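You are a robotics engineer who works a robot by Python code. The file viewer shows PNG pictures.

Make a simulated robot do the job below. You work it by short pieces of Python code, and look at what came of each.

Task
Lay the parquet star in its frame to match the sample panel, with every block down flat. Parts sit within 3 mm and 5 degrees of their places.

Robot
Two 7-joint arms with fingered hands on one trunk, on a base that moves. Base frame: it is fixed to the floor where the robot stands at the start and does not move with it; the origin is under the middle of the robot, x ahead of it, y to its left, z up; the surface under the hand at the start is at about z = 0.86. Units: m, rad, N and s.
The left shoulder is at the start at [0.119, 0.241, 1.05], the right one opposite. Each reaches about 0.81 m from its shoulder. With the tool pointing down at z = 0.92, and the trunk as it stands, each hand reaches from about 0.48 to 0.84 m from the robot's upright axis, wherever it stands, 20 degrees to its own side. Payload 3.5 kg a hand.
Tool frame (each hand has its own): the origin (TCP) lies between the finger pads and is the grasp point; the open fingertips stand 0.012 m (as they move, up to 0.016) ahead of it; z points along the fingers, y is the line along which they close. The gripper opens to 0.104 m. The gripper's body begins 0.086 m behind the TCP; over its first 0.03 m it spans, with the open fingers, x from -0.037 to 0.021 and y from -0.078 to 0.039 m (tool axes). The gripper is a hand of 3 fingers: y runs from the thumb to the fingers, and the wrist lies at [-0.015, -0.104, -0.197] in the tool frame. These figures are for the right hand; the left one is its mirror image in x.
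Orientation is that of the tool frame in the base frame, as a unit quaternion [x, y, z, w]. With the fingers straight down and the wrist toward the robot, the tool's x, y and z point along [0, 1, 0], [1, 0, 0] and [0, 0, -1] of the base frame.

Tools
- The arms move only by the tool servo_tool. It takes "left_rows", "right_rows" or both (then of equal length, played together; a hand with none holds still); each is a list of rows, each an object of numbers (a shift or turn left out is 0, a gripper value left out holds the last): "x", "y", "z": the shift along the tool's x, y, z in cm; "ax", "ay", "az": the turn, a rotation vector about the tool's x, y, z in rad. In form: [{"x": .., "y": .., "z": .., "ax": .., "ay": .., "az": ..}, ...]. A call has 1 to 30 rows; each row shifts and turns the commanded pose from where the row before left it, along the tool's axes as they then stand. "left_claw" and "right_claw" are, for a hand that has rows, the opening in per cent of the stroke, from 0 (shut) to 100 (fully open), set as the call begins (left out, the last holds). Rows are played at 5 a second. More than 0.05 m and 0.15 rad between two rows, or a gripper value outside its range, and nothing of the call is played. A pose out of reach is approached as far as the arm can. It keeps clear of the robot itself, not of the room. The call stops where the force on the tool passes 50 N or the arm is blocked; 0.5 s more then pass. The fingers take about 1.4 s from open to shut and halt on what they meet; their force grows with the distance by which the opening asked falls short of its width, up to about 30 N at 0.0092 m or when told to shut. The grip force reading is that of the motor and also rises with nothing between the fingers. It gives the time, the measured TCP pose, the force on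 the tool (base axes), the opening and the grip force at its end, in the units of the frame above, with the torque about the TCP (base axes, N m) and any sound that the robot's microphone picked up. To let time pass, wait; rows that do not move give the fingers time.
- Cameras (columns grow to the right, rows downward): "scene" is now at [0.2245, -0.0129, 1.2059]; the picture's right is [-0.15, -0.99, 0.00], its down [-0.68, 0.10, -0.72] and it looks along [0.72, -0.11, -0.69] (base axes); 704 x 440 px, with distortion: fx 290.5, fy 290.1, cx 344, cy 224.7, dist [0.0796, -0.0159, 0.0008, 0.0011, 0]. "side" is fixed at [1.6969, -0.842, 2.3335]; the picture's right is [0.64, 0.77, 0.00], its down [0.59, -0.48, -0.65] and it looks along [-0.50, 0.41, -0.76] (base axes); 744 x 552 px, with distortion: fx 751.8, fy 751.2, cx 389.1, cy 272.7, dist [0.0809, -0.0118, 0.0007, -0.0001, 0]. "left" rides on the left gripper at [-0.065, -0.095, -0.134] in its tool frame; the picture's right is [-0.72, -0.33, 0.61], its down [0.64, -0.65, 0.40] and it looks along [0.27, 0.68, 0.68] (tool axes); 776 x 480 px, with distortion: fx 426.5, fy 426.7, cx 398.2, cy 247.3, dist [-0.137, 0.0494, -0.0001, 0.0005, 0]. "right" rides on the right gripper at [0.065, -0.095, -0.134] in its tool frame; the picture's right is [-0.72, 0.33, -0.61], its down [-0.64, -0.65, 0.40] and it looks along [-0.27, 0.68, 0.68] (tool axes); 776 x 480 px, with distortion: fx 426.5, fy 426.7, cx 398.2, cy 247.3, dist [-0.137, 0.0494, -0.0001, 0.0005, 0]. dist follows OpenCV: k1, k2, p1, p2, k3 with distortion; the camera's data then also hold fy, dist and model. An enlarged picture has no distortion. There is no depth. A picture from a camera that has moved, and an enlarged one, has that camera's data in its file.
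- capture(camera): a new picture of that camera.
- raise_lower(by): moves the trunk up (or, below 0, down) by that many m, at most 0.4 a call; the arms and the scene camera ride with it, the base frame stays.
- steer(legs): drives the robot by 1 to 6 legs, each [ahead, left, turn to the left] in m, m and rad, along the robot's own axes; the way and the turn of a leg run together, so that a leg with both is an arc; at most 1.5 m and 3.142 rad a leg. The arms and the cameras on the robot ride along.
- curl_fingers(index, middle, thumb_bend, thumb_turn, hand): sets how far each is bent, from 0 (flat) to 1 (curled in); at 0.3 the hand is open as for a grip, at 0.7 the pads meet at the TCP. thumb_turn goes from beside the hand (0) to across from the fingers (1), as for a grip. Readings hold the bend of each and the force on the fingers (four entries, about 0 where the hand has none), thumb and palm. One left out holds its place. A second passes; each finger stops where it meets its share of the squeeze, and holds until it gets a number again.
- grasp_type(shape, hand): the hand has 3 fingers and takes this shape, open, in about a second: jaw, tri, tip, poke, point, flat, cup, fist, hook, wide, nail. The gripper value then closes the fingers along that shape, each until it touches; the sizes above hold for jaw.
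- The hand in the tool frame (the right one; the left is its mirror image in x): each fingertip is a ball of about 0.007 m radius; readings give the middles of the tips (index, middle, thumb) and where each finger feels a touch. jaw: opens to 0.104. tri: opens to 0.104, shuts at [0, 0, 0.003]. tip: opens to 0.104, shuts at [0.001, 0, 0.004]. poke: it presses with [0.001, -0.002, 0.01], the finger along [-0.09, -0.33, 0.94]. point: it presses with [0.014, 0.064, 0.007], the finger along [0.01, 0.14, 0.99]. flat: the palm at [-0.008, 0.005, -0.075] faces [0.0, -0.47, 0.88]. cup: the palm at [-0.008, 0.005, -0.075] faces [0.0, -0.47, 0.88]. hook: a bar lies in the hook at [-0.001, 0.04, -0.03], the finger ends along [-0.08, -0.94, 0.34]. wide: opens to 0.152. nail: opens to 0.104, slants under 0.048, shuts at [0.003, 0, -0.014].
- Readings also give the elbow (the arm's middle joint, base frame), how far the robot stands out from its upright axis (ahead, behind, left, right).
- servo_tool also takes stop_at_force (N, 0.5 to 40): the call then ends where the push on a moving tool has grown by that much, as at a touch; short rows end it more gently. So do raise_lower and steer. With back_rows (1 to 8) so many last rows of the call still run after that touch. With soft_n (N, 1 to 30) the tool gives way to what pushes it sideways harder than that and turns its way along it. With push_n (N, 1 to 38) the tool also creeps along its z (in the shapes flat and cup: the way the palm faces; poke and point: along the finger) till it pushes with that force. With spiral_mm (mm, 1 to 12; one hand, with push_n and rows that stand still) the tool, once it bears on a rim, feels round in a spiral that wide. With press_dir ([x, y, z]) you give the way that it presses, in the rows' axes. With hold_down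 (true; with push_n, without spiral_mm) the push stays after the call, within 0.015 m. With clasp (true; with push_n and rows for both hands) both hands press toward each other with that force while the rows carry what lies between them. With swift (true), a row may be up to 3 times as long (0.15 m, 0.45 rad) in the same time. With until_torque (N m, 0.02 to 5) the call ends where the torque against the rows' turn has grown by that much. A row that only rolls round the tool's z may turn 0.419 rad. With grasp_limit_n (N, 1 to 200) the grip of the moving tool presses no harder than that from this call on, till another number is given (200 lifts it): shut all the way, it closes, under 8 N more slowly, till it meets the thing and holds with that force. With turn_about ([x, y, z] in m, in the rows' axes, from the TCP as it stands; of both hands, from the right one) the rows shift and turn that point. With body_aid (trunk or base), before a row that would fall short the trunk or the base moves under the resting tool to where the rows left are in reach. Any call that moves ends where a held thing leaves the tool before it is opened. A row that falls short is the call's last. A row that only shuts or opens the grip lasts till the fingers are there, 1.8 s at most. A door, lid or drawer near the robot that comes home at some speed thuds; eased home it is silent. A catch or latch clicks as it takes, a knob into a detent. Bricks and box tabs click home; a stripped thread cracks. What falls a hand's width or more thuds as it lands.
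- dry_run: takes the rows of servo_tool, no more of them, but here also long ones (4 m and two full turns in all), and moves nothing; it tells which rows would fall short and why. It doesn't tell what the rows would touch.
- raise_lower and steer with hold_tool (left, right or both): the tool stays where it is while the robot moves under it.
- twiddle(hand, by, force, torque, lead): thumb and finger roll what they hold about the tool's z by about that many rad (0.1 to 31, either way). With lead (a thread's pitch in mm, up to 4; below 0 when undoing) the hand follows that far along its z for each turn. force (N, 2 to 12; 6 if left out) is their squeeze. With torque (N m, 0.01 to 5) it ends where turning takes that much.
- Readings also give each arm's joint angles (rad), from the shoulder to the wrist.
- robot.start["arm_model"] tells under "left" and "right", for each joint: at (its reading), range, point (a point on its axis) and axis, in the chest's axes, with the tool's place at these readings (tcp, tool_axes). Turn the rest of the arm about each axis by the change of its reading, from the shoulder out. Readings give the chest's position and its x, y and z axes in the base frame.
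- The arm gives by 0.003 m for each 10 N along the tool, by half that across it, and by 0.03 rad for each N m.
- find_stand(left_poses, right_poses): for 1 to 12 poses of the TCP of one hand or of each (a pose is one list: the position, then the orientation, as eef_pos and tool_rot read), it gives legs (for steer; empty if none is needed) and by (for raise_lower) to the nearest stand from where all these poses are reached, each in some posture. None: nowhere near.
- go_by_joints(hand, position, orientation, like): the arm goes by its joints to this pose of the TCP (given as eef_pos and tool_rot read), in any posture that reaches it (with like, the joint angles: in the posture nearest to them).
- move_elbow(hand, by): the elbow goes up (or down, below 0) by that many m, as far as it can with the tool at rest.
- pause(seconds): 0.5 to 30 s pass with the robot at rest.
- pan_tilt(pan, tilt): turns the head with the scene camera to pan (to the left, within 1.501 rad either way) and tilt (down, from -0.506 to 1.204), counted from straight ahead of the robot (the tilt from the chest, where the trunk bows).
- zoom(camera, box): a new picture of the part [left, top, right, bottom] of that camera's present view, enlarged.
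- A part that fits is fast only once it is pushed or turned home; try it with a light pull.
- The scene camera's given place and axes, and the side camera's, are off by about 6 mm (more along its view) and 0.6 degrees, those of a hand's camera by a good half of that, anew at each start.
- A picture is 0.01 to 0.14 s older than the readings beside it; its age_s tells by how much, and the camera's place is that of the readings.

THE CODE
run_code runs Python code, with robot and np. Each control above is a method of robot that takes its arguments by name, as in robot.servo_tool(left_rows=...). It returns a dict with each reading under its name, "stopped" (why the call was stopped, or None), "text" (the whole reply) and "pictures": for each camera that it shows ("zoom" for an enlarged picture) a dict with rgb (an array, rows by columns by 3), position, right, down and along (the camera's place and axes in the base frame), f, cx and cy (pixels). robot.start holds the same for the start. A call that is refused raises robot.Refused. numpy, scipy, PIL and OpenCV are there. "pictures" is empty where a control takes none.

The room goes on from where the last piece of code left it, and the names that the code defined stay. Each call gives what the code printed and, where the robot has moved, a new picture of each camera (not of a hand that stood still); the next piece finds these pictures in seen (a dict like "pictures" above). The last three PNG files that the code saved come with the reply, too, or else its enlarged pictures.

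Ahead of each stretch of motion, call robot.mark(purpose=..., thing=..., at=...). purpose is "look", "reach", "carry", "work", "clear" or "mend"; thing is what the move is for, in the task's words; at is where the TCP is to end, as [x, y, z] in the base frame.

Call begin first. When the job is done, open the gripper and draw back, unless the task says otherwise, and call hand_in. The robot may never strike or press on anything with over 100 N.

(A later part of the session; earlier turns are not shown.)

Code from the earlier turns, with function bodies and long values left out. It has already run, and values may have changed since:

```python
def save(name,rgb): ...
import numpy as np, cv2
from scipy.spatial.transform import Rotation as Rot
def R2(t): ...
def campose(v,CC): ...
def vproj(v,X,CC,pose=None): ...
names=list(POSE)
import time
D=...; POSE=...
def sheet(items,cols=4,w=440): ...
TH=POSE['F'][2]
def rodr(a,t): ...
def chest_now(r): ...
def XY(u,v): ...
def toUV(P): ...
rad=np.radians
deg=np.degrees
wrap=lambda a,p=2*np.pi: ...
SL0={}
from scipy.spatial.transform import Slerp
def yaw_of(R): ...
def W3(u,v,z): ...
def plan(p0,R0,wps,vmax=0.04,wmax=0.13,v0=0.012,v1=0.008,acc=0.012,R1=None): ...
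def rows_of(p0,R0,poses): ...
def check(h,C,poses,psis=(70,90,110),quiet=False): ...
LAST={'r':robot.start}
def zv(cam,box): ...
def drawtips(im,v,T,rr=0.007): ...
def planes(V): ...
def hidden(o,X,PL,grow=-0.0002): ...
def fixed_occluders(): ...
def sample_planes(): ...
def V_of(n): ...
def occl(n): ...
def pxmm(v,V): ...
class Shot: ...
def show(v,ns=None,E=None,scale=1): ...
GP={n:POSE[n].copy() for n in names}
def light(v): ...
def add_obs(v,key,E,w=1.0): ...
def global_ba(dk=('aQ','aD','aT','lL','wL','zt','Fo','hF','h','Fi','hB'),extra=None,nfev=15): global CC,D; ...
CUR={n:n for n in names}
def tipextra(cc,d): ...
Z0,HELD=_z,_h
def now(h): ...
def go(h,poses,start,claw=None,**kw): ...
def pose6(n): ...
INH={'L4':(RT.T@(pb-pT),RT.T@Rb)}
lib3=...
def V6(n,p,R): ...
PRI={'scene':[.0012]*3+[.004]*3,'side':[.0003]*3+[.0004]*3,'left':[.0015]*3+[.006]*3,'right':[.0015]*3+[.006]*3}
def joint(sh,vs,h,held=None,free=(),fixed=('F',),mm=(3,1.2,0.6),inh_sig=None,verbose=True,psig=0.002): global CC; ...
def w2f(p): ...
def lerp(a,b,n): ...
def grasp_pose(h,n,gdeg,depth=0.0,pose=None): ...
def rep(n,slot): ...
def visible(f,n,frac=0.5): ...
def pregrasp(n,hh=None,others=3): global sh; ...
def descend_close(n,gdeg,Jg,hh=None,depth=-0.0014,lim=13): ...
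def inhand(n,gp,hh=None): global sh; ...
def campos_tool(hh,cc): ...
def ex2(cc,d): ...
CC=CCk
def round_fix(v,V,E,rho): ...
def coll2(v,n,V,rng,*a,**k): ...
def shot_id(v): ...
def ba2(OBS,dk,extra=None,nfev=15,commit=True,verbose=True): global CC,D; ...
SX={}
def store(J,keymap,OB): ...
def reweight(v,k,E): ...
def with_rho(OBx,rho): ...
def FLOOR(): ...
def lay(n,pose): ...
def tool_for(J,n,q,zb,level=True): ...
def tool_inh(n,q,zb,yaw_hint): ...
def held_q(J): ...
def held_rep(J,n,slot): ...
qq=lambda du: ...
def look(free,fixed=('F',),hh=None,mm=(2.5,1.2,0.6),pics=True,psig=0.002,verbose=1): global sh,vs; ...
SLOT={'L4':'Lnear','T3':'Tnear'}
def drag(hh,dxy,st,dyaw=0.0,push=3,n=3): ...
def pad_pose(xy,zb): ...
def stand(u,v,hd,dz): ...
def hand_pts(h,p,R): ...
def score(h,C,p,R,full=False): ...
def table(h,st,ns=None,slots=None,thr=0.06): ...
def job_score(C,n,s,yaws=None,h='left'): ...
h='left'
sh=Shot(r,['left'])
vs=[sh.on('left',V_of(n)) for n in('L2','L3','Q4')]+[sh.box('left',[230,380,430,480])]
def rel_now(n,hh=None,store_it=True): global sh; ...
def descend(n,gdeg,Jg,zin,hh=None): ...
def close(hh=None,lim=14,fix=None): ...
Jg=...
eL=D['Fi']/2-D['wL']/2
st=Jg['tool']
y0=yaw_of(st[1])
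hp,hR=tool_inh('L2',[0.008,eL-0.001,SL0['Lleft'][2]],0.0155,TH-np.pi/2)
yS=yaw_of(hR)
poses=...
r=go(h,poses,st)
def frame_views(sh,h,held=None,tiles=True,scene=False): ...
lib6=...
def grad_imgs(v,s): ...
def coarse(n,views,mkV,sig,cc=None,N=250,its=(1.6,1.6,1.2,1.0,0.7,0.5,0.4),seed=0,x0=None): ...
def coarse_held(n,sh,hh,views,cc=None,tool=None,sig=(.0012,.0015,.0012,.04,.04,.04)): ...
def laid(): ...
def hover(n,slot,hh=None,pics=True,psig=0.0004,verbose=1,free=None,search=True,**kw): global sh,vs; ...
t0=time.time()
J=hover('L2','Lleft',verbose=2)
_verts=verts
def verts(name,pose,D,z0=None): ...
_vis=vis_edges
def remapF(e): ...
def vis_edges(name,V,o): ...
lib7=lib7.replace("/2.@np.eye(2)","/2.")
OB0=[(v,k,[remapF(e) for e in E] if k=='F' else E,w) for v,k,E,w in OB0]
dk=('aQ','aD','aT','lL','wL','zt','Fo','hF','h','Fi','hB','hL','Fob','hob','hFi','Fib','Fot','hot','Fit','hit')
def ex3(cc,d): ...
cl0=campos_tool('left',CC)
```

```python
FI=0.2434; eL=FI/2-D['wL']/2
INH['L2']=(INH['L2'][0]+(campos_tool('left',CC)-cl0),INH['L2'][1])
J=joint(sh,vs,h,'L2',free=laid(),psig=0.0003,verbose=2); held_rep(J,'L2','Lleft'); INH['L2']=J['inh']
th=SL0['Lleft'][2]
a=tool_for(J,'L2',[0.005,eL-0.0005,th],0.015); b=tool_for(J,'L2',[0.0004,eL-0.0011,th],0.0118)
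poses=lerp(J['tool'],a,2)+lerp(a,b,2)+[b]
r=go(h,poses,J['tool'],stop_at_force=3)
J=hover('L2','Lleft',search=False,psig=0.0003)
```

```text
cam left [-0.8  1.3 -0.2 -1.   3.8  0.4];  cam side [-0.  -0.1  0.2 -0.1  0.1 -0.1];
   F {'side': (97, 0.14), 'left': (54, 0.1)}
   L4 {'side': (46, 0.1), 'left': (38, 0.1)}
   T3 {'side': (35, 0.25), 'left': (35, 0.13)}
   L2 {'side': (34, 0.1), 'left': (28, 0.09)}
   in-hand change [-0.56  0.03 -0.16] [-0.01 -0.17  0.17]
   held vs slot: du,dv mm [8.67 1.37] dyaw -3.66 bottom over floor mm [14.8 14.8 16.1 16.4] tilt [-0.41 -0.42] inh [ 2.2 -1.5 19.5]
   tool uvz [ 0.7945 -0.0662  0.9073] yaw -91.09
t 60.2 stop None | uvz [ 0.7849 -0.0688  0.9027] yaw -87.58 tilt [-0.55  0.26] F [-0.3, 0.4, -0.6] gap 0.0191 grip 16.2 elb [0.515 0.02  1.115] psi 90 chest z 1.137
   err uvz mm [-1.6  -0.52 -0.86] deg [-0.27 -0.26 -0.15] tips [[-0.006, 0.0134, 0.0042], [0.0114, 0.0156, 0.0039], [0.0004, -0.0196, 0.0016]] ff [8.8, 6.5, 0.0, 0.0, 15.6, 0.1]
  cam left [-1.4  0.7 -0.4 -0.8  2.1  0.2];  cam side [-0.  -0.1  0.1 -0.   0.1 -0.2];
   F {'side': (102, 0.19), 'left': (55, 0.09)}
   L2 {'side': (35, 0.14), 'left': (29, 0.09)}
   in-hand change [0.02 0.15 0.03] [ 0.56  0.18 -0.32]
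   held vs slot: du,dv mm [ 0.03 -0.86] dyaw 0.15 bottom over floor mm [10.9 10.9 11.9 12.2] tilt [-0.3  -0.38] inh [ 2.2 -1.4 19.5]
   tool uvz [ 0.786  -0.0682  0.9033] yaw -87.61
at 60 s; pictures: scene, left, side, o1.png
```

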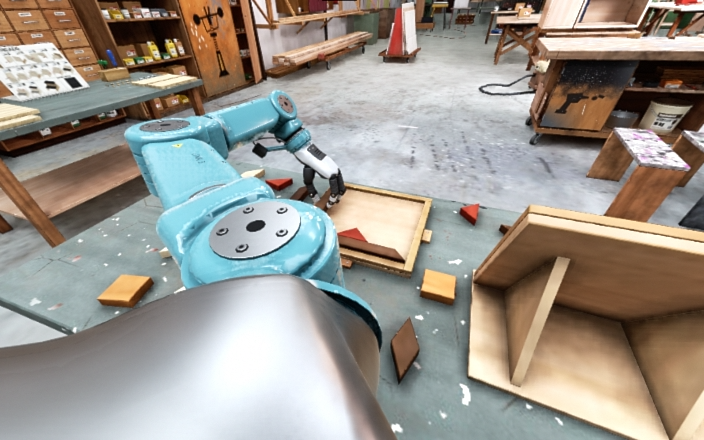

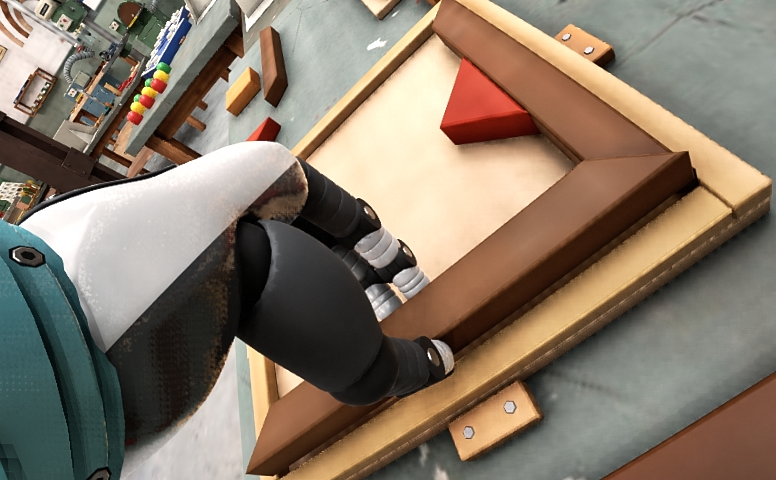

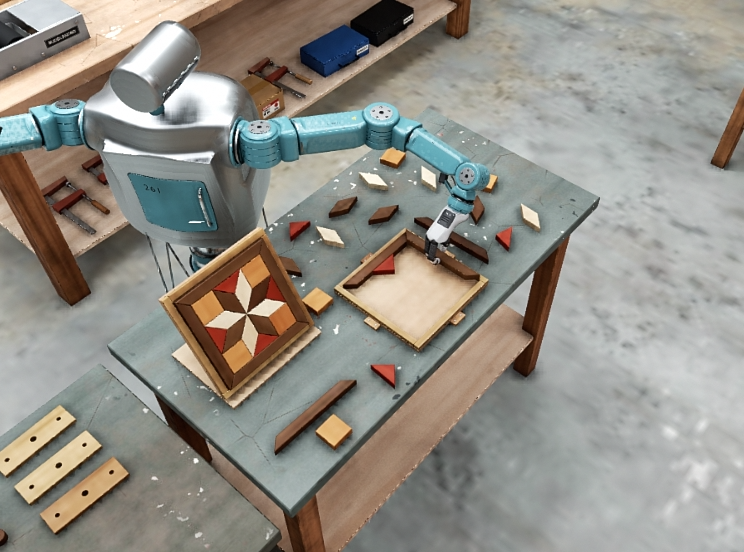

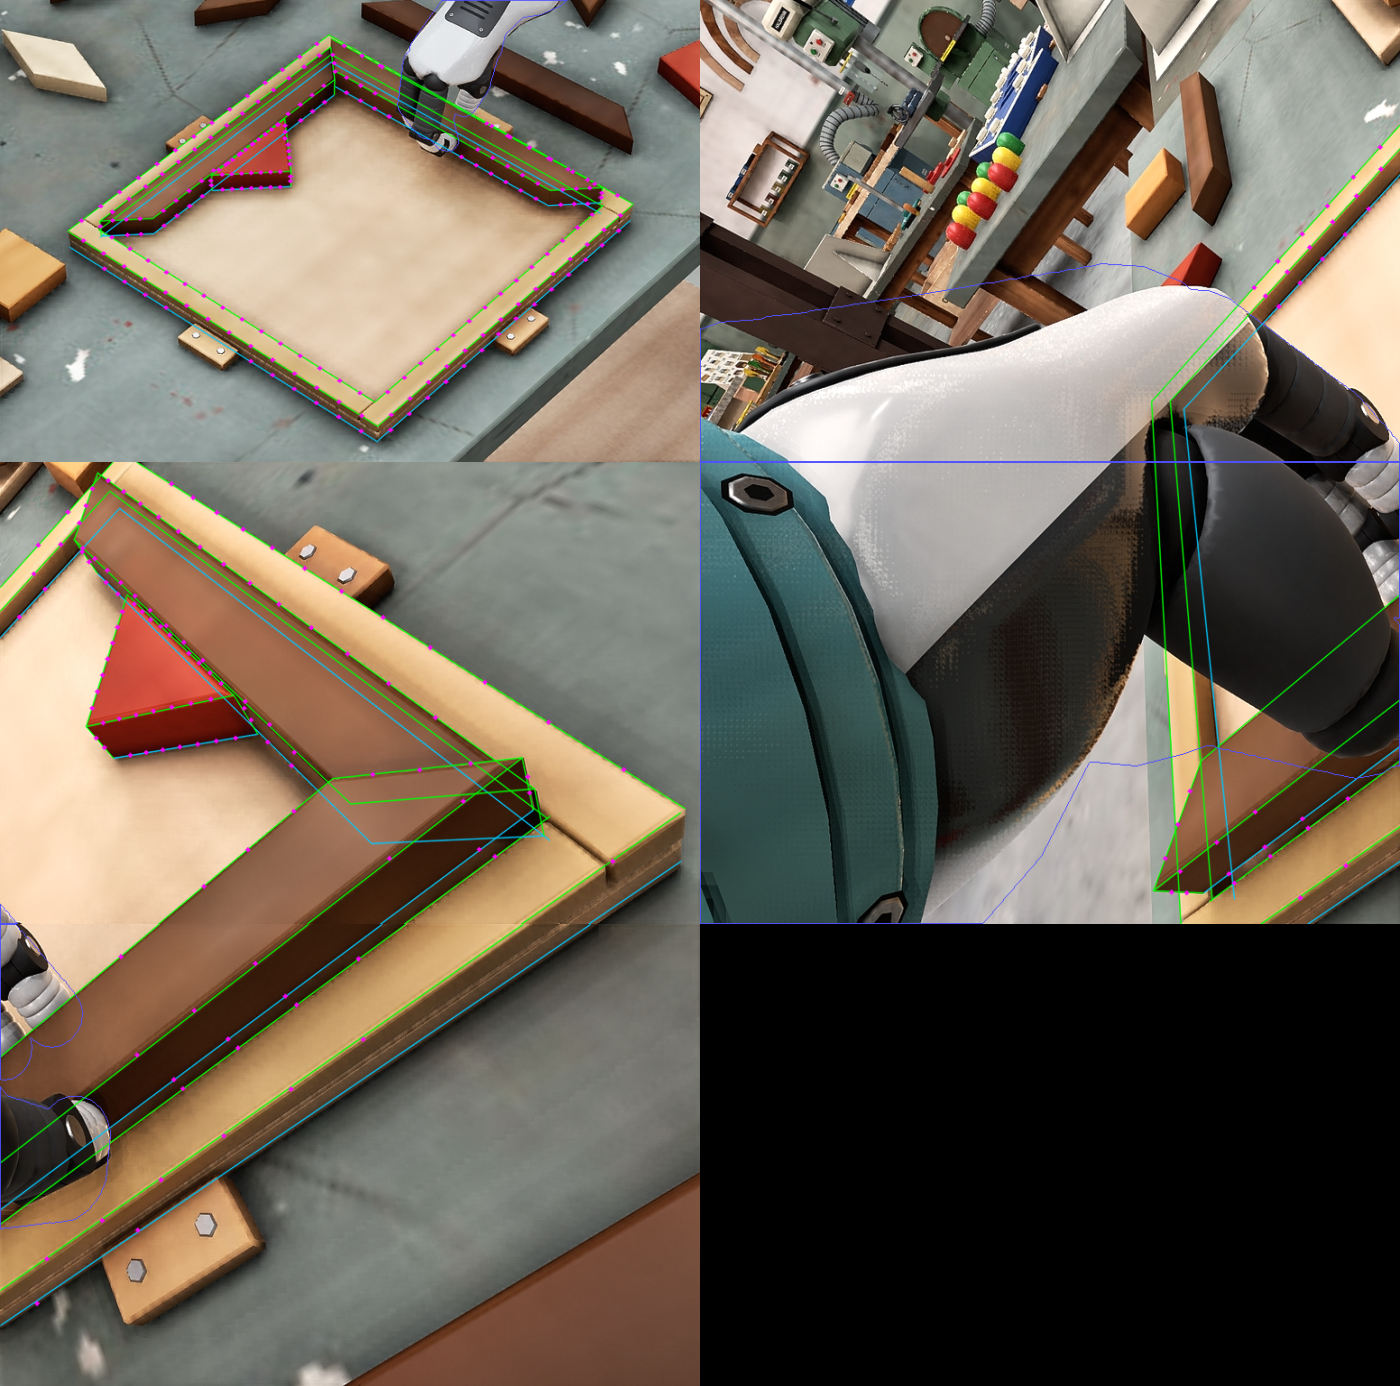

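```python
poses=[tool_for(J,'L2',[0.0,eL-dv,th],z) for dv,z in((0.001,0.0095),(0.0009,0.007),(0.0008,0.005),(0.0004,0.004),(-0.0002,0.0038))]
r=go(h,poses,J['tool'],stop_at_force=3)
J=hover('L2','Lleft',search=False,psig=0.0003,pics=False)
```

```text
t 61.6 stop None | uvz [ 0.7848 -0.0693  0.8952] yaw -87.60 tilt [-0.89 -0.12] F [0.2, -0.6, -1.0] gap 0.0191 grip 15.6 elb [0.52  0.017 1.117] psi 87 chest z 1.137
   err uvz mm [-1.34 -2.65 -0.47] deg [-0.09 -0.01  0.16] tips [[-0.006, 0.0134, 0.0042], [0.0114, 0.0156, 0.0039], [0.0007, -0.0202, 0.0032]] ff [9.0, 6.8, 0.1, 0.0, 15.2, 0.0]
  cam left [-1.   1.4 -1.2 -2.6  4.7  1.4];  cam side [-0.  -0.1  0.1 -0.   0.1 -0.1];
   F {'side': (104, 0.18), 'left': (58, 0.09)}
   L2 {'side': (34, 0.08), 'left': (20, 0.05)}
   in-hand change [ 0.18 -0.16 -0.09] [0.25 0.36 0.07]
   held vs slot: du,dv mm [-0.33  0.33] dyaw 0.01 bottom over floor mm [3.2 3.1 4.  4.3] tilt [-0.25 -0.47] inh [ 2.4 -1.5 19.4]
   tool uvz [ 0.7856 -0.0671  0.8954] yaw -87.67
at 62 s; pictures: scene, left, side, 397_zoom.png, 398_zoom.png, 399_zoom.png
```

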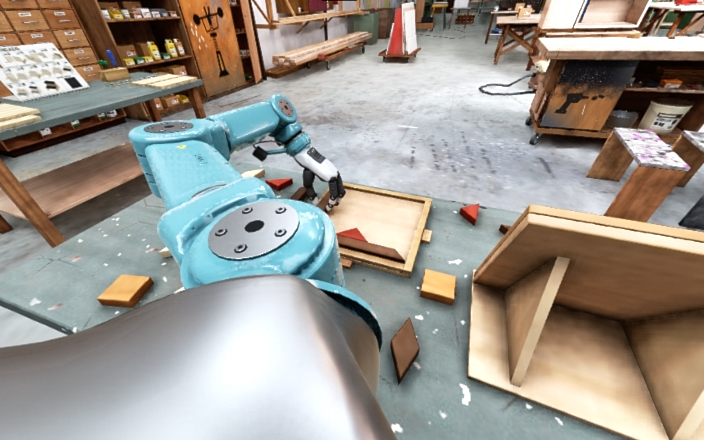

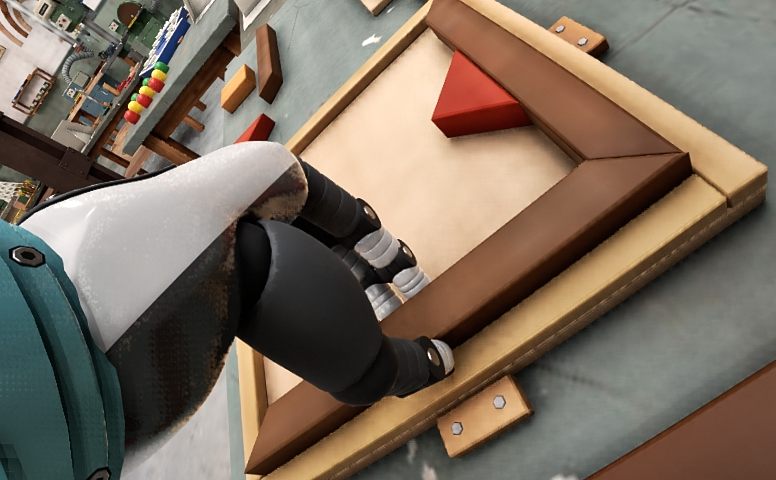

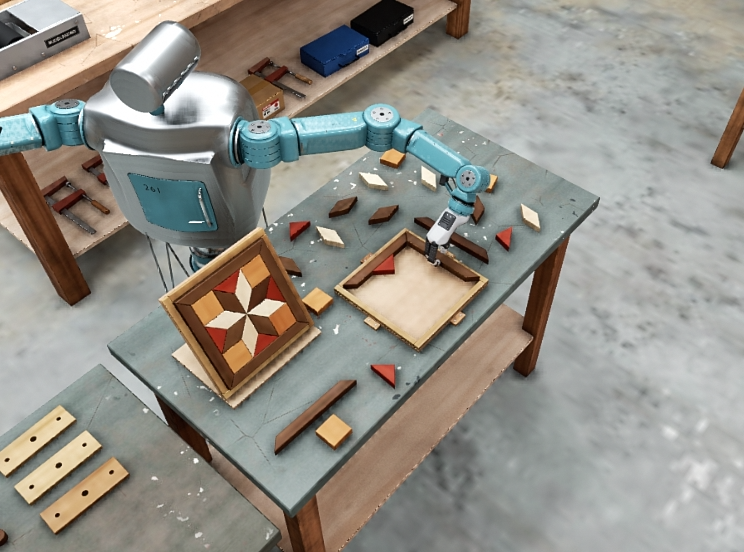

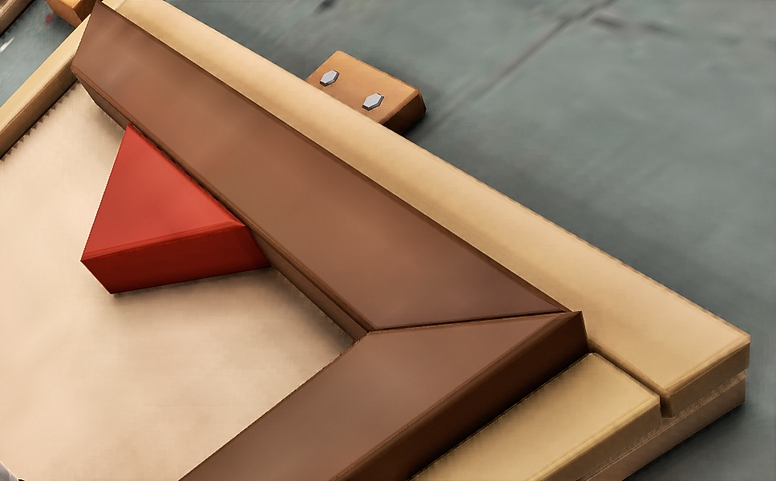

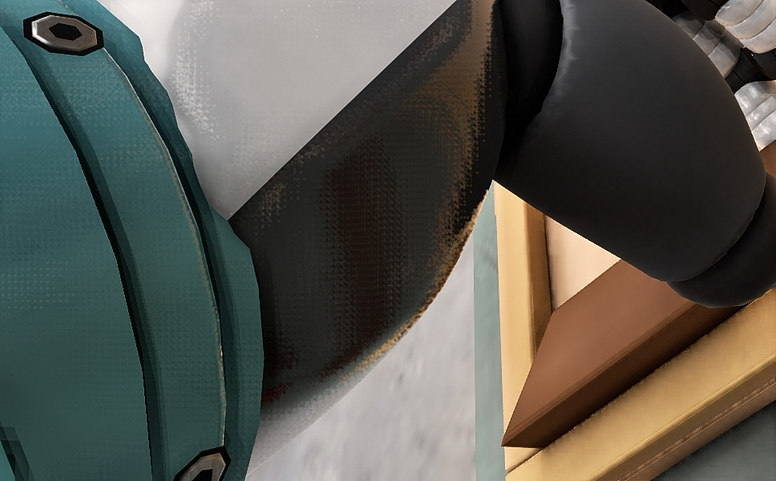

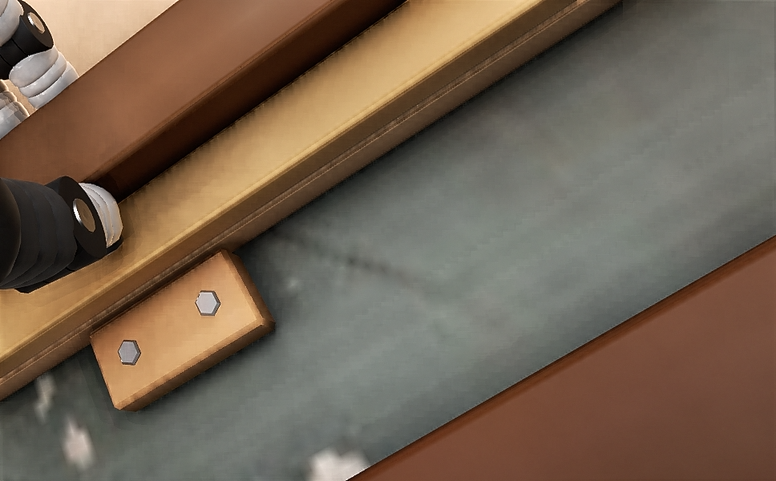

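```python
def release(n,slot,J,claw,thing,hh=None,rows=1):
    hh=hh or h; st=J['tool']
    robot.mark(purpose='clear',thing=thing,at=[float(st[0][0]),float(st[0][1]),float(st[0][2]+0.03)])
    rr=robot.servo_tool(**{hh+'_rows':[{}]*rows,hh+'_claw':float(claw)}); LAST['r']=rr
    print('  released t',rr['time'],rr['stopped'],'gap',rr[hh+'_finger_gap'],'F',rr[hh+'_contact_force'],'ff',rr[hh+'_finger forces'])
    lay(n,[J['pb'][0],J['pb'][1],np.arctan2(J['Rb'][1,0],J['Rb'][0,0])]); SLOT[n]=slot
    return rr
def look(free=None,hh=None,mm=(2.5,1.2,0.6),psig=0.0004,verbose=1,new=None,pics=True,show_=None):
    global sh,vs
    hh=hh or h; sh=Shot(LAST['r'],[hh]); vs=frame_views(sh,hh); free=laid() if free is None else free
    if new: vs.append(sh.on(hh,V_of(new),margin=1.4))
    Jl=joint(sh,vs,hh,free=free,fixed=['F']+[m for m in laid() if m not in free],mm=mm,verbose=verbose,psig={m:(0.002 if m==new else psig) for m in free})
    for n in (show_ or free): rep(n,SLOT[n])
    if pics: save('o1.png',sheet(Jl['ims'],2,700))
    return Jl
lib3b=lib3[lib3.index('def joint'):lib3.index('def w2f')].replace("+[[psig,psig,psig*15]]*len(free))","+[np.array([1,1,15])*(psig[m] if isinstance(psig,dict) else psig) for m in free])").replace("(0.7 if n=='F' else 1)","(FW if n=='F' else 1)")
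FW=0.6; exec(lib3b)
r=release('L2','Lleft',J,35,'border strip')
Jl=look(new='L2',pics=False); st=Jl['tool']; y0=yaw_of(st[1])
g,Rg,w=grasp_pose(h,'L3',-90); yg=yaw_of(Rg); g=g+Rg@[0,-0.002,0]
poses=plan(*st,[np.r_[st[0][:2],0.94,y0],np.r_[W3(0.84,-0.40,0.965),yg-rad(10)],np.r_[g[:2],0.95,yg],np.r_[g[:2],0.905,yg]],v0=0.008,v1=0.008,acc=0.011)
o=check(h,chest_now(r),poses,psis=(60,75,90,105)); print(deg(wrap(yg-TH)))
robot.mark(purpose='reach',thing='border strip',at=[float(a) for a in g])
assert o[:,0].min()>0.02 and o[:,-3:].min()>0
r=go(h,poses,st)
Jg=pregrasp('L3')
```

```text
released t 63.1 None gap 0.0364 F [-0.1, 1.2, 0.6] ff [0.1, 0.0, 0.0, 0.0, 0.0, 0.0]
  cam left [-1.   1.3 -1.3 -2.8  5.3  1. ];  cam side [-0.  -0.   0.1 -0.1  0.1 -0. ];
   F {'side': (105, 0.16), 'left': (118, 0.11)}
L4 Lnear du,dv [-0.28 -0.34] dyaw 0.03
T3 Tnear du,dv [-0.04  1.46] dyaw 0.51
L2 Lleft du,dv [-0.11  0.19] dyaw 0.07
19 rows; hand-sample 0.104; reach 0.386..0.519 margin [-1.92 -1.85 -1.89  0.05] arm clear [0.061 0.055 0.045 0.031]
-2.3338697724325517
t 67.2 stop None | uvz [ 0.8534 -0.5916  0.9082] yaw -2.22 tilt [-0.2  -0.52] F [0.7, -0.7, 0.3] gap 0.0363 grip 0.1 elb [ 0.651 -0.309  1.083] psi 105 chest z 1.1367
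   err uvz mm [-1.73 -1.69  3.25] deg [-0.49 -0.26  0.12] tips [[-0.006, 0.0259, 0.0036], [0.0111, 0.0253, 0.0038], [-0.0003, -0.0261, 0.003]] ff [0.0, 0.0, 0.1, 0.0, 0.1, 0.0]
  cam left [-2.2 -0.4  1.8 -3.   0.8  1.2];
   L3 {'left': (44, 0.07)}
   Q4 {'left': (59, 0.07)}
   L3 moved [-0.72  0.38] 0.06 tool [ 0.8535 -0.5914  0.9101] cam [ 0.8534 -0.5916  0.9082] eef [ 0.8569 -0.5898  0.9079]
at 67 s; pictures: scene, left, side, o1.png
```

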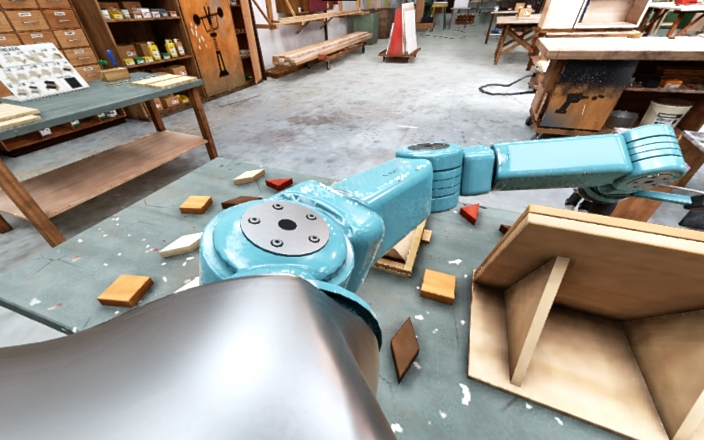

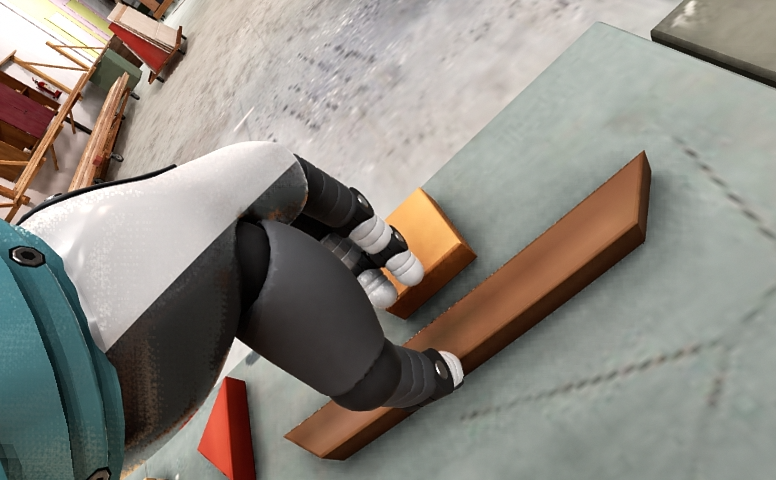

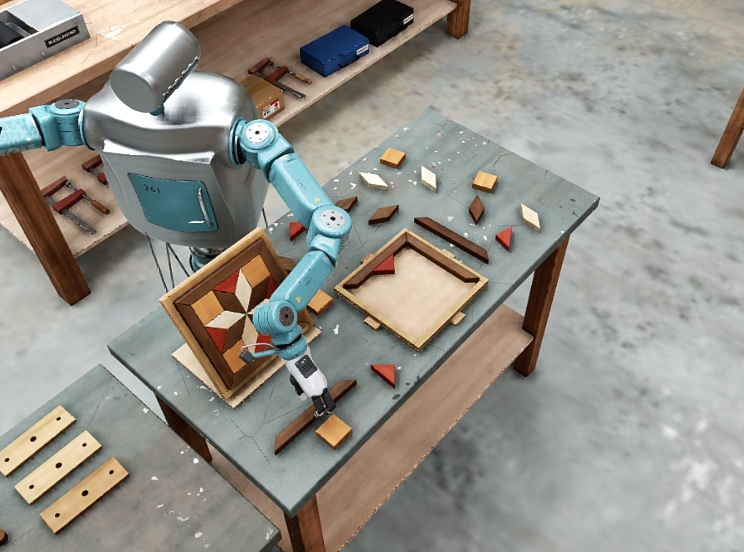

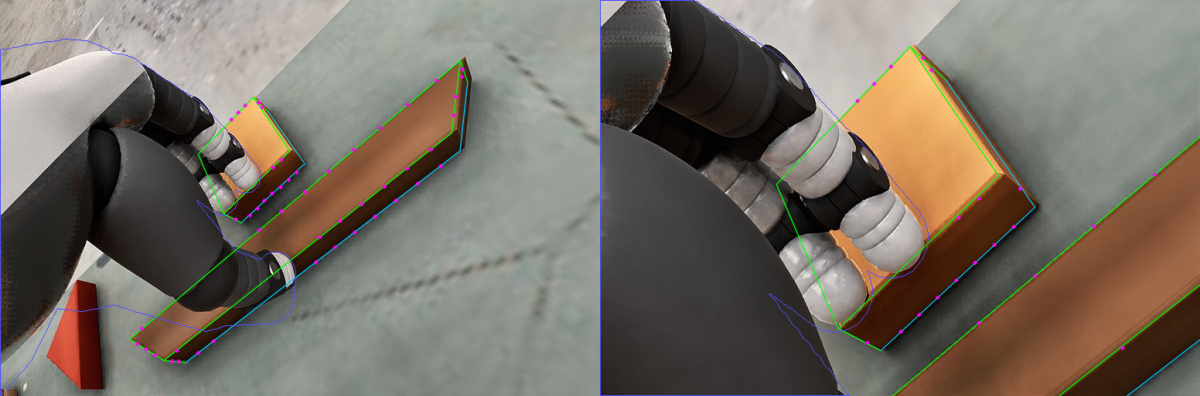

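```python
def coarse_cam(f,ns,sig=(.002,.002,.002,.004,.004,.004),N=300,its=(2.0,1.6,1.2,0.9,0.6,0.45)):
    """camera pose offset by cross-entropy search on resting objects"""
    rs=np.random.RandomState(1); sig=np.array(sig); mu=np.zeros(6); Cv=np.diag(sig**2); cam=f['cam']; cp=campose(f,CC); H,W=f['rgb'].shape[:2]; P=[];Dd=[];Wt=[]
    for n in ns:
        V=V_of(n); PL=occl(n)
        for i,j,kind in vis_edges(n,V,cp[0]):
            L=np.linalg.norm(V[j]-V[i]); m=int(np.clip(L/0.005,3,10)); X=V[i]+np.linspace(.1,.9,m)[:,None]*(V[j]-V[i])
            ok=~hidden(cp[0],X+[0,0,0.0005],PL)&(((X-cp[0])@cp[1][2])>0.05); X=X[ok]
            if not len(X): continue
            uv=vproj(f,X,CC,cp); ok=(uv>8).all(1)&(uv[:,0]<W-9)&(uv[:,1]<H-9); ok[ok]=~f['mask'][uv[ok,1].astype(int),uv[ok,0].astype(int)]
            for x_,u in zip(X[ok],uv[ok]):
                d=vproj(f,x_+0.002*(V[j]-V[i])/L,CC,cp)[0]-u; P.append(x_); Dd.append(d/np.linalg.norm(d)); Wt.append({'sil':1,'top':0.7,'bot':0.6,'ver':0.8}[kind])
    P,d,Wt=np.array(P),np.array(Dd),np.array(Wt); k=f['f']/np.median(np.linalg.norm(P-cp[0],axis=1))/1000
    for bl in its:
        X=rs.multivariate_normal(mu,Cv,N); X[0]=mu; gx,gy=grad_imgs(f,max(0.8,bl*k))
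        U=np.array([vproj(f,P,{cam:CC[cam]+x}) for x in X]).astype(np.float32)
        a=cv2.remap(gx,U[...,0],U[...,1],cv2.INTER_LINEAR); b=cv2.remap(gy,U[...,0],U[...,1],cv2.INTER_LINEAR)
        gn=np.linalg.norm(-a*d[None,:,1:2]+b*d[None,:,0:1],axis=2); gt=np.linalg.norm(a*d[None,:,0:1]+b*d[None,:,1:2],axis=2)
        S=(np.tanh(np.maximum(gn-gt,0)/0.15)*Wt).sum(1)-0.1*((X/sig)**2).sum(1); o=np.argsort(-S); E=X[o[:N//8]]; mu=E.mean(0); Cv=np.cov(E.T)*1.3+np.diag((sig*0.04)**2)
    return mu
lib3c=lib3b.replace("verbose=True,psig=0.002)","verbose=True,psig=0.002,xc=None)").replace("    def tool(cc):","    if xc is not None: x[6*cs.index(h):6*cs.index(h)+6]=xc\n    def tool(cc):")
exec(lib3c)
def nearby(n,f,k=3):
    st=[m for m in names if m not in(n,'F') and m not in HELD and visible(f,m,0.45)]
    return sorted(st,key=lambda m:np.linalg.norm(POSE[m][:2]-POSE[n][:2]))[:k]
def pregrasp(n,hh=None,others=3,pics=True):
    global sh
    hh=hh or h; sh=Shot(LAST['r'],[hh]); f=sh.full[hh]; st=nearby(n,f,others)
    vs=[sh.on(hh,V_of(m)) for m in [n]+st]; p0=POSE[n].copy(); xc=coarse_cam(f,[n]+st)
    Jg=joint(sh,vs,hh,free=[n],fixed=st,mm=(1.5,0.7),verbose=2,psig=0.0004,xc=xc)
    d=POSE[n]-p0; pe=np.array(LAST['r'][hh+'_eef_pos'])
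    print('  ',n,'coarse',(xc*1000).round(1),'moved',(d[:2]@R2(TH)*1000).round(2),'%.2f'%deg(d[2]),'tool',toUV(Jg['tool'][0])[0],'cam',toUV(sh.tools[hh][0])[0],'eef',toUV(pe)[0])
    if pics: save('o1.png',sheet(Jg['ims'],2,600))
    return Jg
def rel_now(n,hh=None):
    global sh
    hh=hh or h; sh=Shot(LAST['r'],[hh]); f=sh.full[hh]; st=nearby(n,f,2)
    vs=[sh.on(hh,V_of(m)) for m in [n]+st]
    return joint(sh,vs,hh,fixed=[n]+st,mm=(1.5,0.7),verbose=False,xc=coarse_cam(f,[n]+st))
POSE['L3']=GP['L3'].copy()
Jg=pregrasp('L3')
```

```text
cam left [-1.9 -0.3  1.5 -2.9 -0.7 -0. ];
   Q4 {'left': (58, 0.09)}
   L3 {'left': (44, 0.08)}
   L3 coarse [-1.6  0.1  1.7 -1.1 -1.6  1. ] moved [-0.21 -0.  ] 0.09 tool [ 0.8549 -0.5897  0.9084] cam [ 0.8534 -0.5916  0.9082] eef [ 0.8569 -0.5898  0.9079]
at 67 s; pictures: o1.png
```

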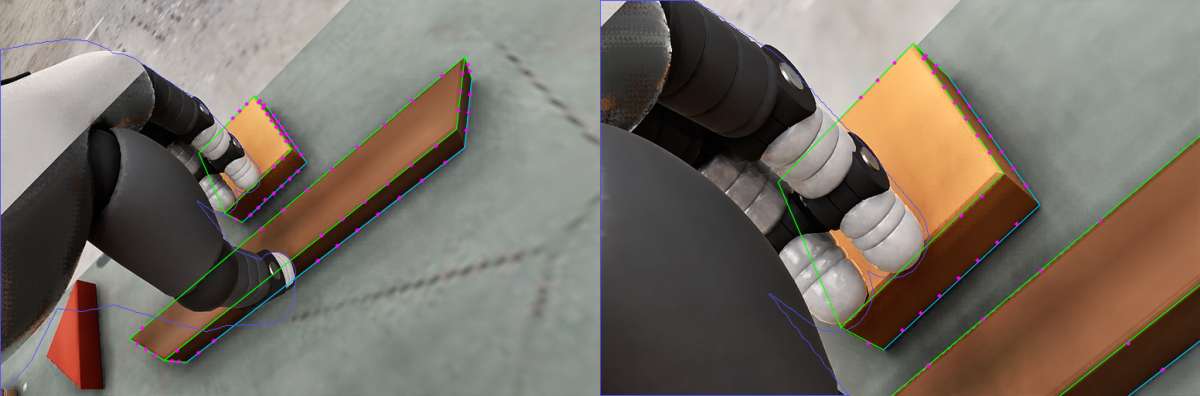

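```python
def descend(n,gdeg,Jg,zin,hh=None,off=(0,0)):
    hh=hh or h; g,Rg,w=grasp_pose(hh,n,gdeg,D['h']-0.0006-zin); g=g+Rg@np.r_[off,0]; st=Jg['tool']; dz=st[0][2]-g[2]
    fr=[0.3,0.62,0.85,0.96,1.0] if dz<0.035 else [0.2,0.45,0.7,0.87,0.96,1.0]
    sl=Slerp([0,1],Rot.from_matrix([st[1],Rg])); poses=[]
    for t in fr:
        k=min(1,t*1.7); poses.append((np.r_[st[0][:2]+(g-st[0])[:2]*k,st[0][2]-dz*t],sl(k).as_matrix()))
    rr=go(hh,poses,st); Jr=rel_now(n,hh); e=Rg.T@(Jr['tool'][0]-g)
    print('   at grip: off in tool xyz mm',(e*1000).round(2),'yaw %.2f'%deg(wrap(yaw_of(Jr['tool'][1])-yaw_of(Rg))))
    return (g,Rg),Jr,e
TOUCH=[]
def inhand(n,Jr,hh=None,pics=True):
    """block against the hand just after the grip"""
    global sh
    hh=hh or h; sh=Shot(LAST['r'],[hh]); f=sh.full[hh]; st=nearby(n,f,2)
    pT,RT=Jr['tool']; pb,Rb=pose6(n); INH[n]=(RT.T@(pb-pT)+[0,-0.001,0],RT.T@Rb); z0=INH[n][0][2]
    HELD[n]=V6(n,sh.tools[hh][0]+sh.tools[hh][1]@INH[n][0],sh.tools[hh][1]@INH[n][1])
    coarse_held(n,sh,hh,[f],sig=(.001,.002,.0005,.012,.012,.04)); v=sh.on(hh,V_of(n),margin=1.3)
    Jg=joint(sh,[v]+[sh.on(hh,V_of(m)) for m in st],hh,held=n,fixed=st,mm=(1.5,0.7),inh_sig=[.001,.001,.0005,.02,.02,.03],verbose=False)
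    INH[n]=Jg['inh']; pb,Rb=Jg['pb'],Jg['Rb']; TOUCH.append((n,INH[n],LAST['r'].get(hh+'_touch')))
    print('   in hand',(INH[n][0]*1000).round(1),'before %.1f'%(z0*1000),'block z %.1f'%((pb[2]-D['zt'])*1000),'tilt',deg(Rb[:2,2]).round(2))
    if pics: save('o2.png',Jg['ims'][0])
    return Jg
gp,Jr,e=descend('L3',-90,Jg,0.0187,off=(0,-0.001))
if abs(e[2])<0.0018:
    r=close(lim=16); Jg=inhand('L3',Jr)
```

```text
t 68.5 stop None | uvz [ 0.8557 -0.5905  0.8811] yaw -2.19 tilt [-0.17 -0.12] F [-0.3, -0.3, 4.1] gap 0.0362 grip 0.0 elb [ 0.647 -0.312  1.07 ] psi 105 chest z 1.1368
   err uvz mm [-0.24 -0.55  2.13] deg [-0.1  -0.18  0.05] tips [[-0.006, 0.0259, 0.0036], [0.011, 0.0244, 0.004], [-0.0003, -0.0261, 0.003]] ff [0.1, 3.4, 0.0, 0.0, 0.0, 0.1]
   at grip: off in tool xyz mm [-0.18 -0.02 -2.93] yaw 0.12
at 69 s; pictures: scene, left, side, 428_zoom.png
```

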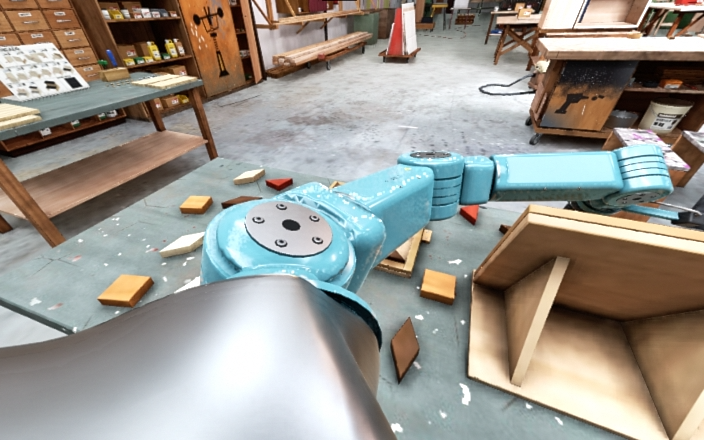

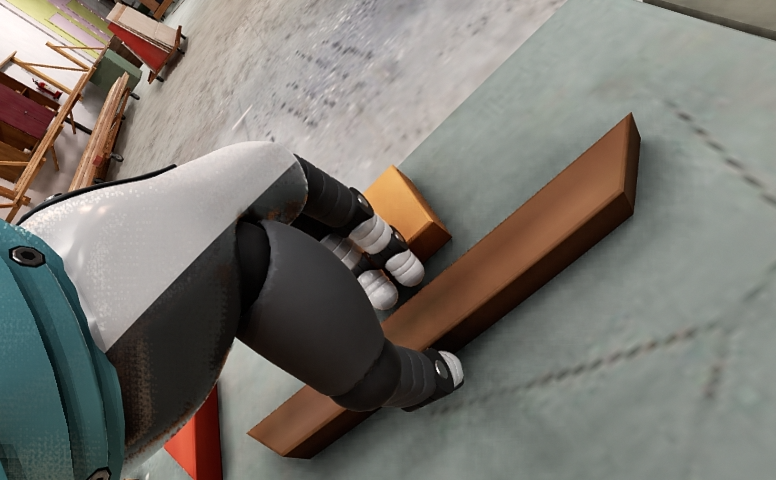

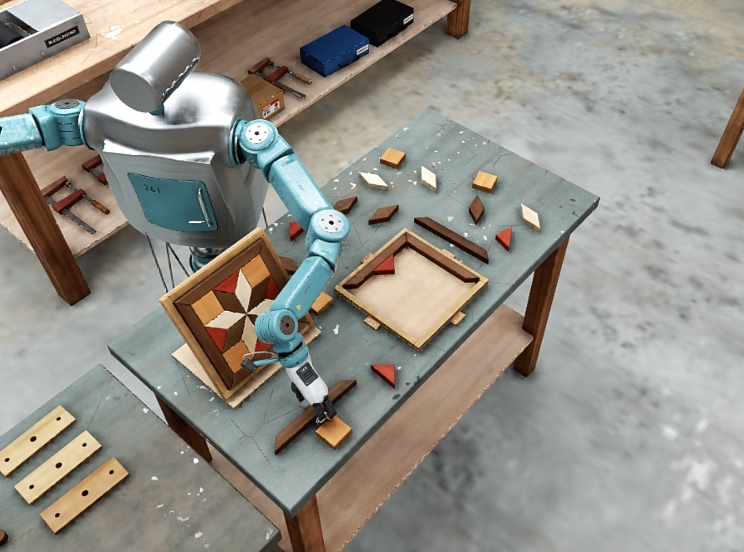

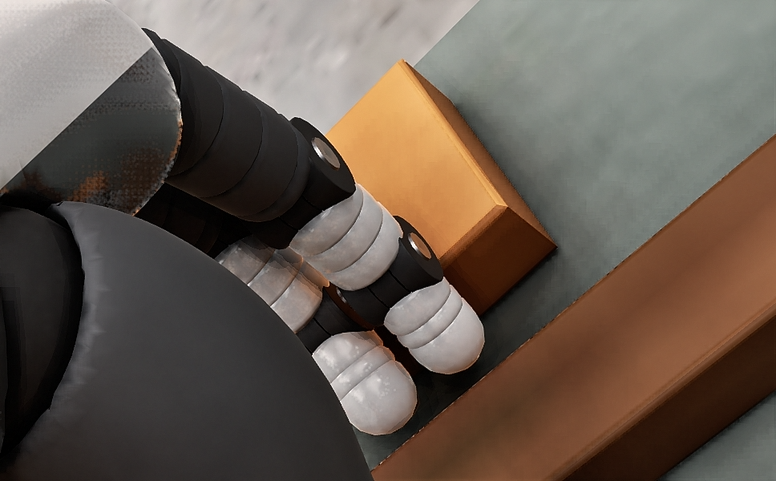

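```python
r=robot.servo_tool(left_rows=[dict(y=-0.15),dict(y=-0.11)]); LAST['r']=r
print(r['left_contact_force'],r['left_finger forces'])
Jr=rel_now('L3'); e=gp[1].T@(Jr['tool'][0]-gp[0]); print(e*1000)
if e[2]>-0.0018:
    r=close(lim=16); Jg=inhand('L3',Jr)
```

```text
[-0.8, -0.2, 2.9] [0.0, 3.2, 0.1, 0.0, 0.0, 0.0]
[-0.2555 -2.2    -2.4144]
at 69 s; pictures: scene, side, 434_zoom.png
```

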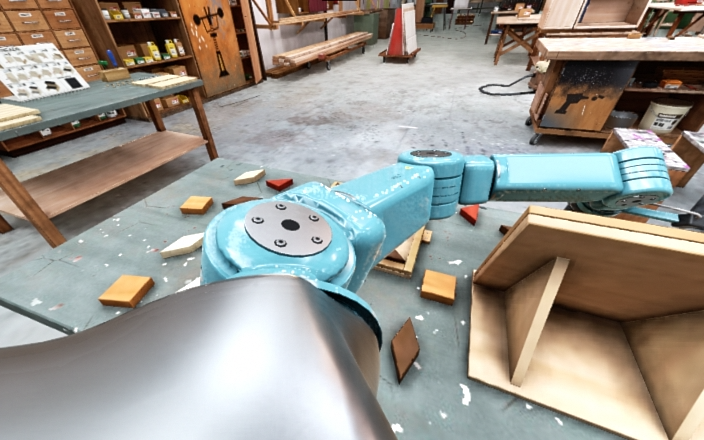

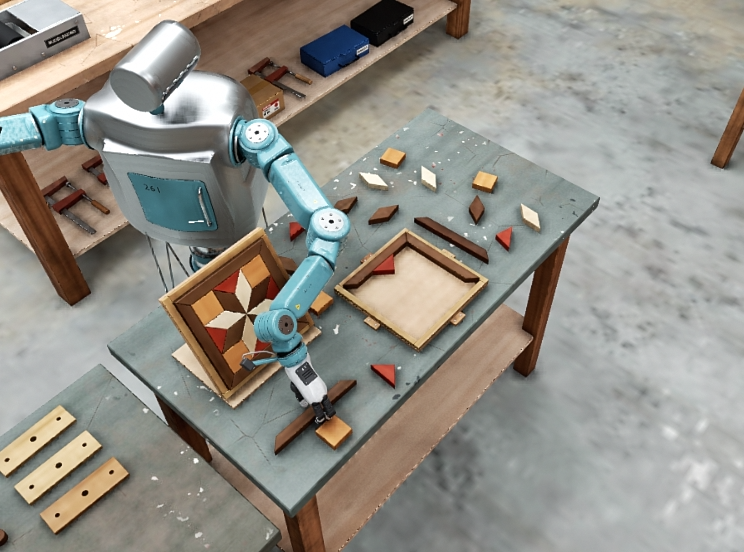

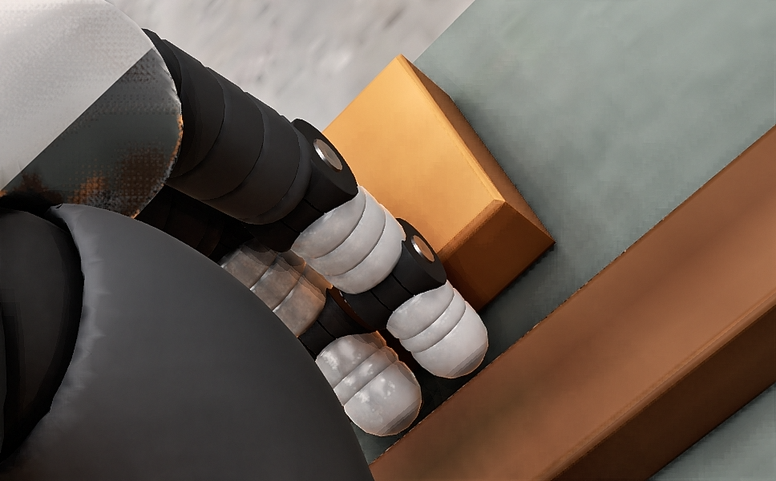

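```python
print(r['text'][:r['text'].find('right_eef')])
c0=vproj(sh.full['side'],Jr['tool'][0],CC)[0]
v=zv('side',[c0[0]-40,c0[1]-35,c0[0]+40,c0[1]+25]); T=Jr['tool'][0]+np.array(r['left_fingertips'])@Jr['tool'][1].T
save('o1.png',np.hstack([v['rgb'],drawtips(show(v,['L3','Q4']),v,T)]))
print((V_of('Q4')[:4]-Jr['tool'][0])@Jr['tool'][1]*1000,'\n',(V_of('L3')[:4]-Jr['tool'][0])@Jr['tool'][1]*1000)
```

```text
time: 69.4
left_eef_pos: [0.9401, -0.4414, 0.8816]
left_tool_rot: [0.66, 0.751, 0.001, 0.004]
left_contact_force: [-0.8, -0.2, 2.9]
left_torque: [0.03, -0.12, 0.0]
left_finger_gap: 0.0357
left_grasp_force: 0.0
left_shape: jaw
left_bend: [0.56, 0.55, 0.56, 1.0]
left_finger forces: [0.0, 3.2, 0.1, 0.0, 0.0, 0.0]
left_fingertips: [[-0.006, 0.0259, 0.0036], [0.0114, 0.0267, 0.0047], [-0.0003, -0.0261, 0.003]]
left_touch: [-, [0.011, 0.0399, 0.0008], -]
left_joint angles: [1.442, 0.846, -1.203, 1.168, 0.705, -1.407, 1.302]
left_elbow: [0.691, -0.1999, 1.0757]

[[ 26.954   39.65     2.8947]
 [-28.2713  41.7976   3.0227]
 [-26.1235  97.0231   3.0752]
 [ 29.1018  94.8754   2.9473]] 
 [[ 121.9064   15.1432    2.6531]
 [  96.6301  -10.249     2.6842]
 [ -94.0579  -10.6856    3.1178]
 [-119.45     14.5907    3.2019]]
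at 69 s; pictures: o1.png
```

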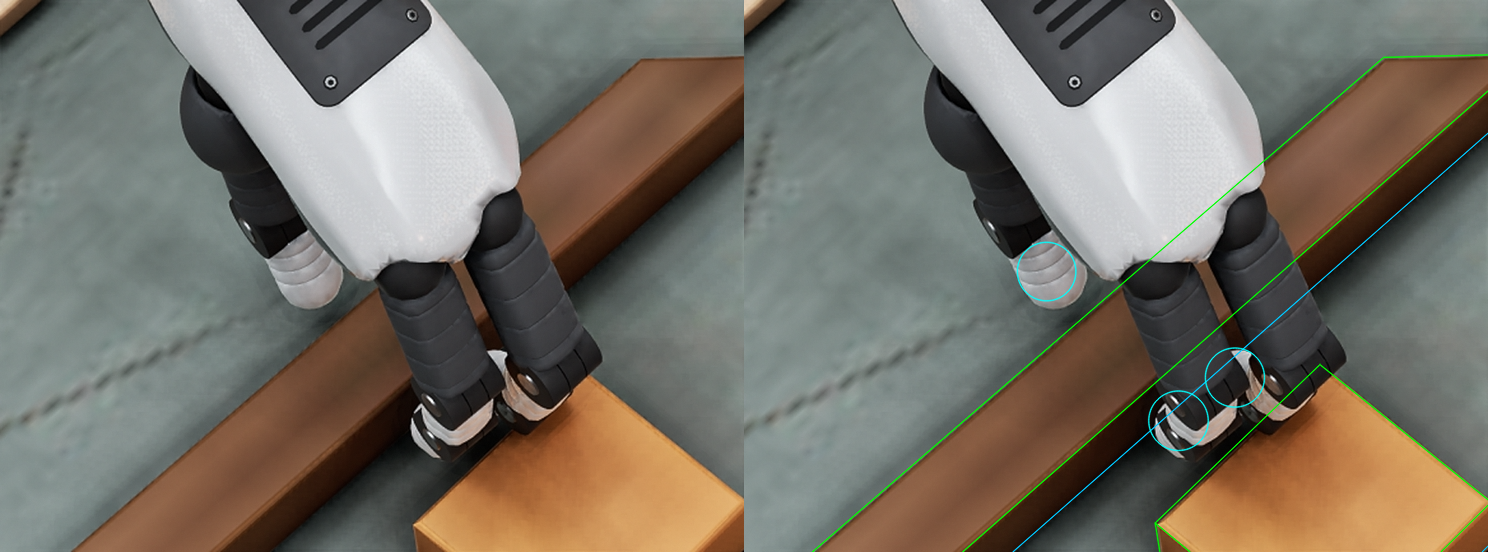

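```python
r=robot.servo_tool(left_rows=[dict(z=0.03)],left_claw=29); LAST['r']=r
print(r['left_contact_force'],r['left_finger forces'],r['left_finger_gap'],r.get('left_touch'))
r=close(lim=16)
POSE['L3'][:2]+=XY(-0.003,0); Jr=dict(tool=(Jr['tool'][0]-[0,0,0.001],Jr['tool'][1]))
Jg=inhand('L3',Jr)
```

```text
[-0.3, 0.0, 0.6] [1.2, 0.4, 0.0, 0.0, 0.9, 0.0] 0.0283 [[-0.0067, 0.0133, 0.0035], None, [-0.0003, -0.0119, 0.0017]]
  closed t 71.4 gap 0.0231 grip 16.0 ff [9.6, 4.7, 0.1, 0.0, 14.0, 0.0] F [0.0, -0.6, 0.5] 
   tips [[-0.0051, 0.0184, 0.004], [0.0115, 0.018, 0.0038], [0.0002, -0.0169, 0.0019]] touch [[-0.0054, 0.013, 0.0038], [0.0105, 0.0126, 0.0042], [-0.0008, -0.0124, 0.0025]]
   coarse [ 0.1  3.8 -0.2] [-0.3  0.1 -0.2] score 29.7
   in hand [ 1.3  1.9 19.8] before 20.1 block z 0.1 tilt [-0.17  0.04]
at 71 s; pictures: scene, left, side, o2.png
```

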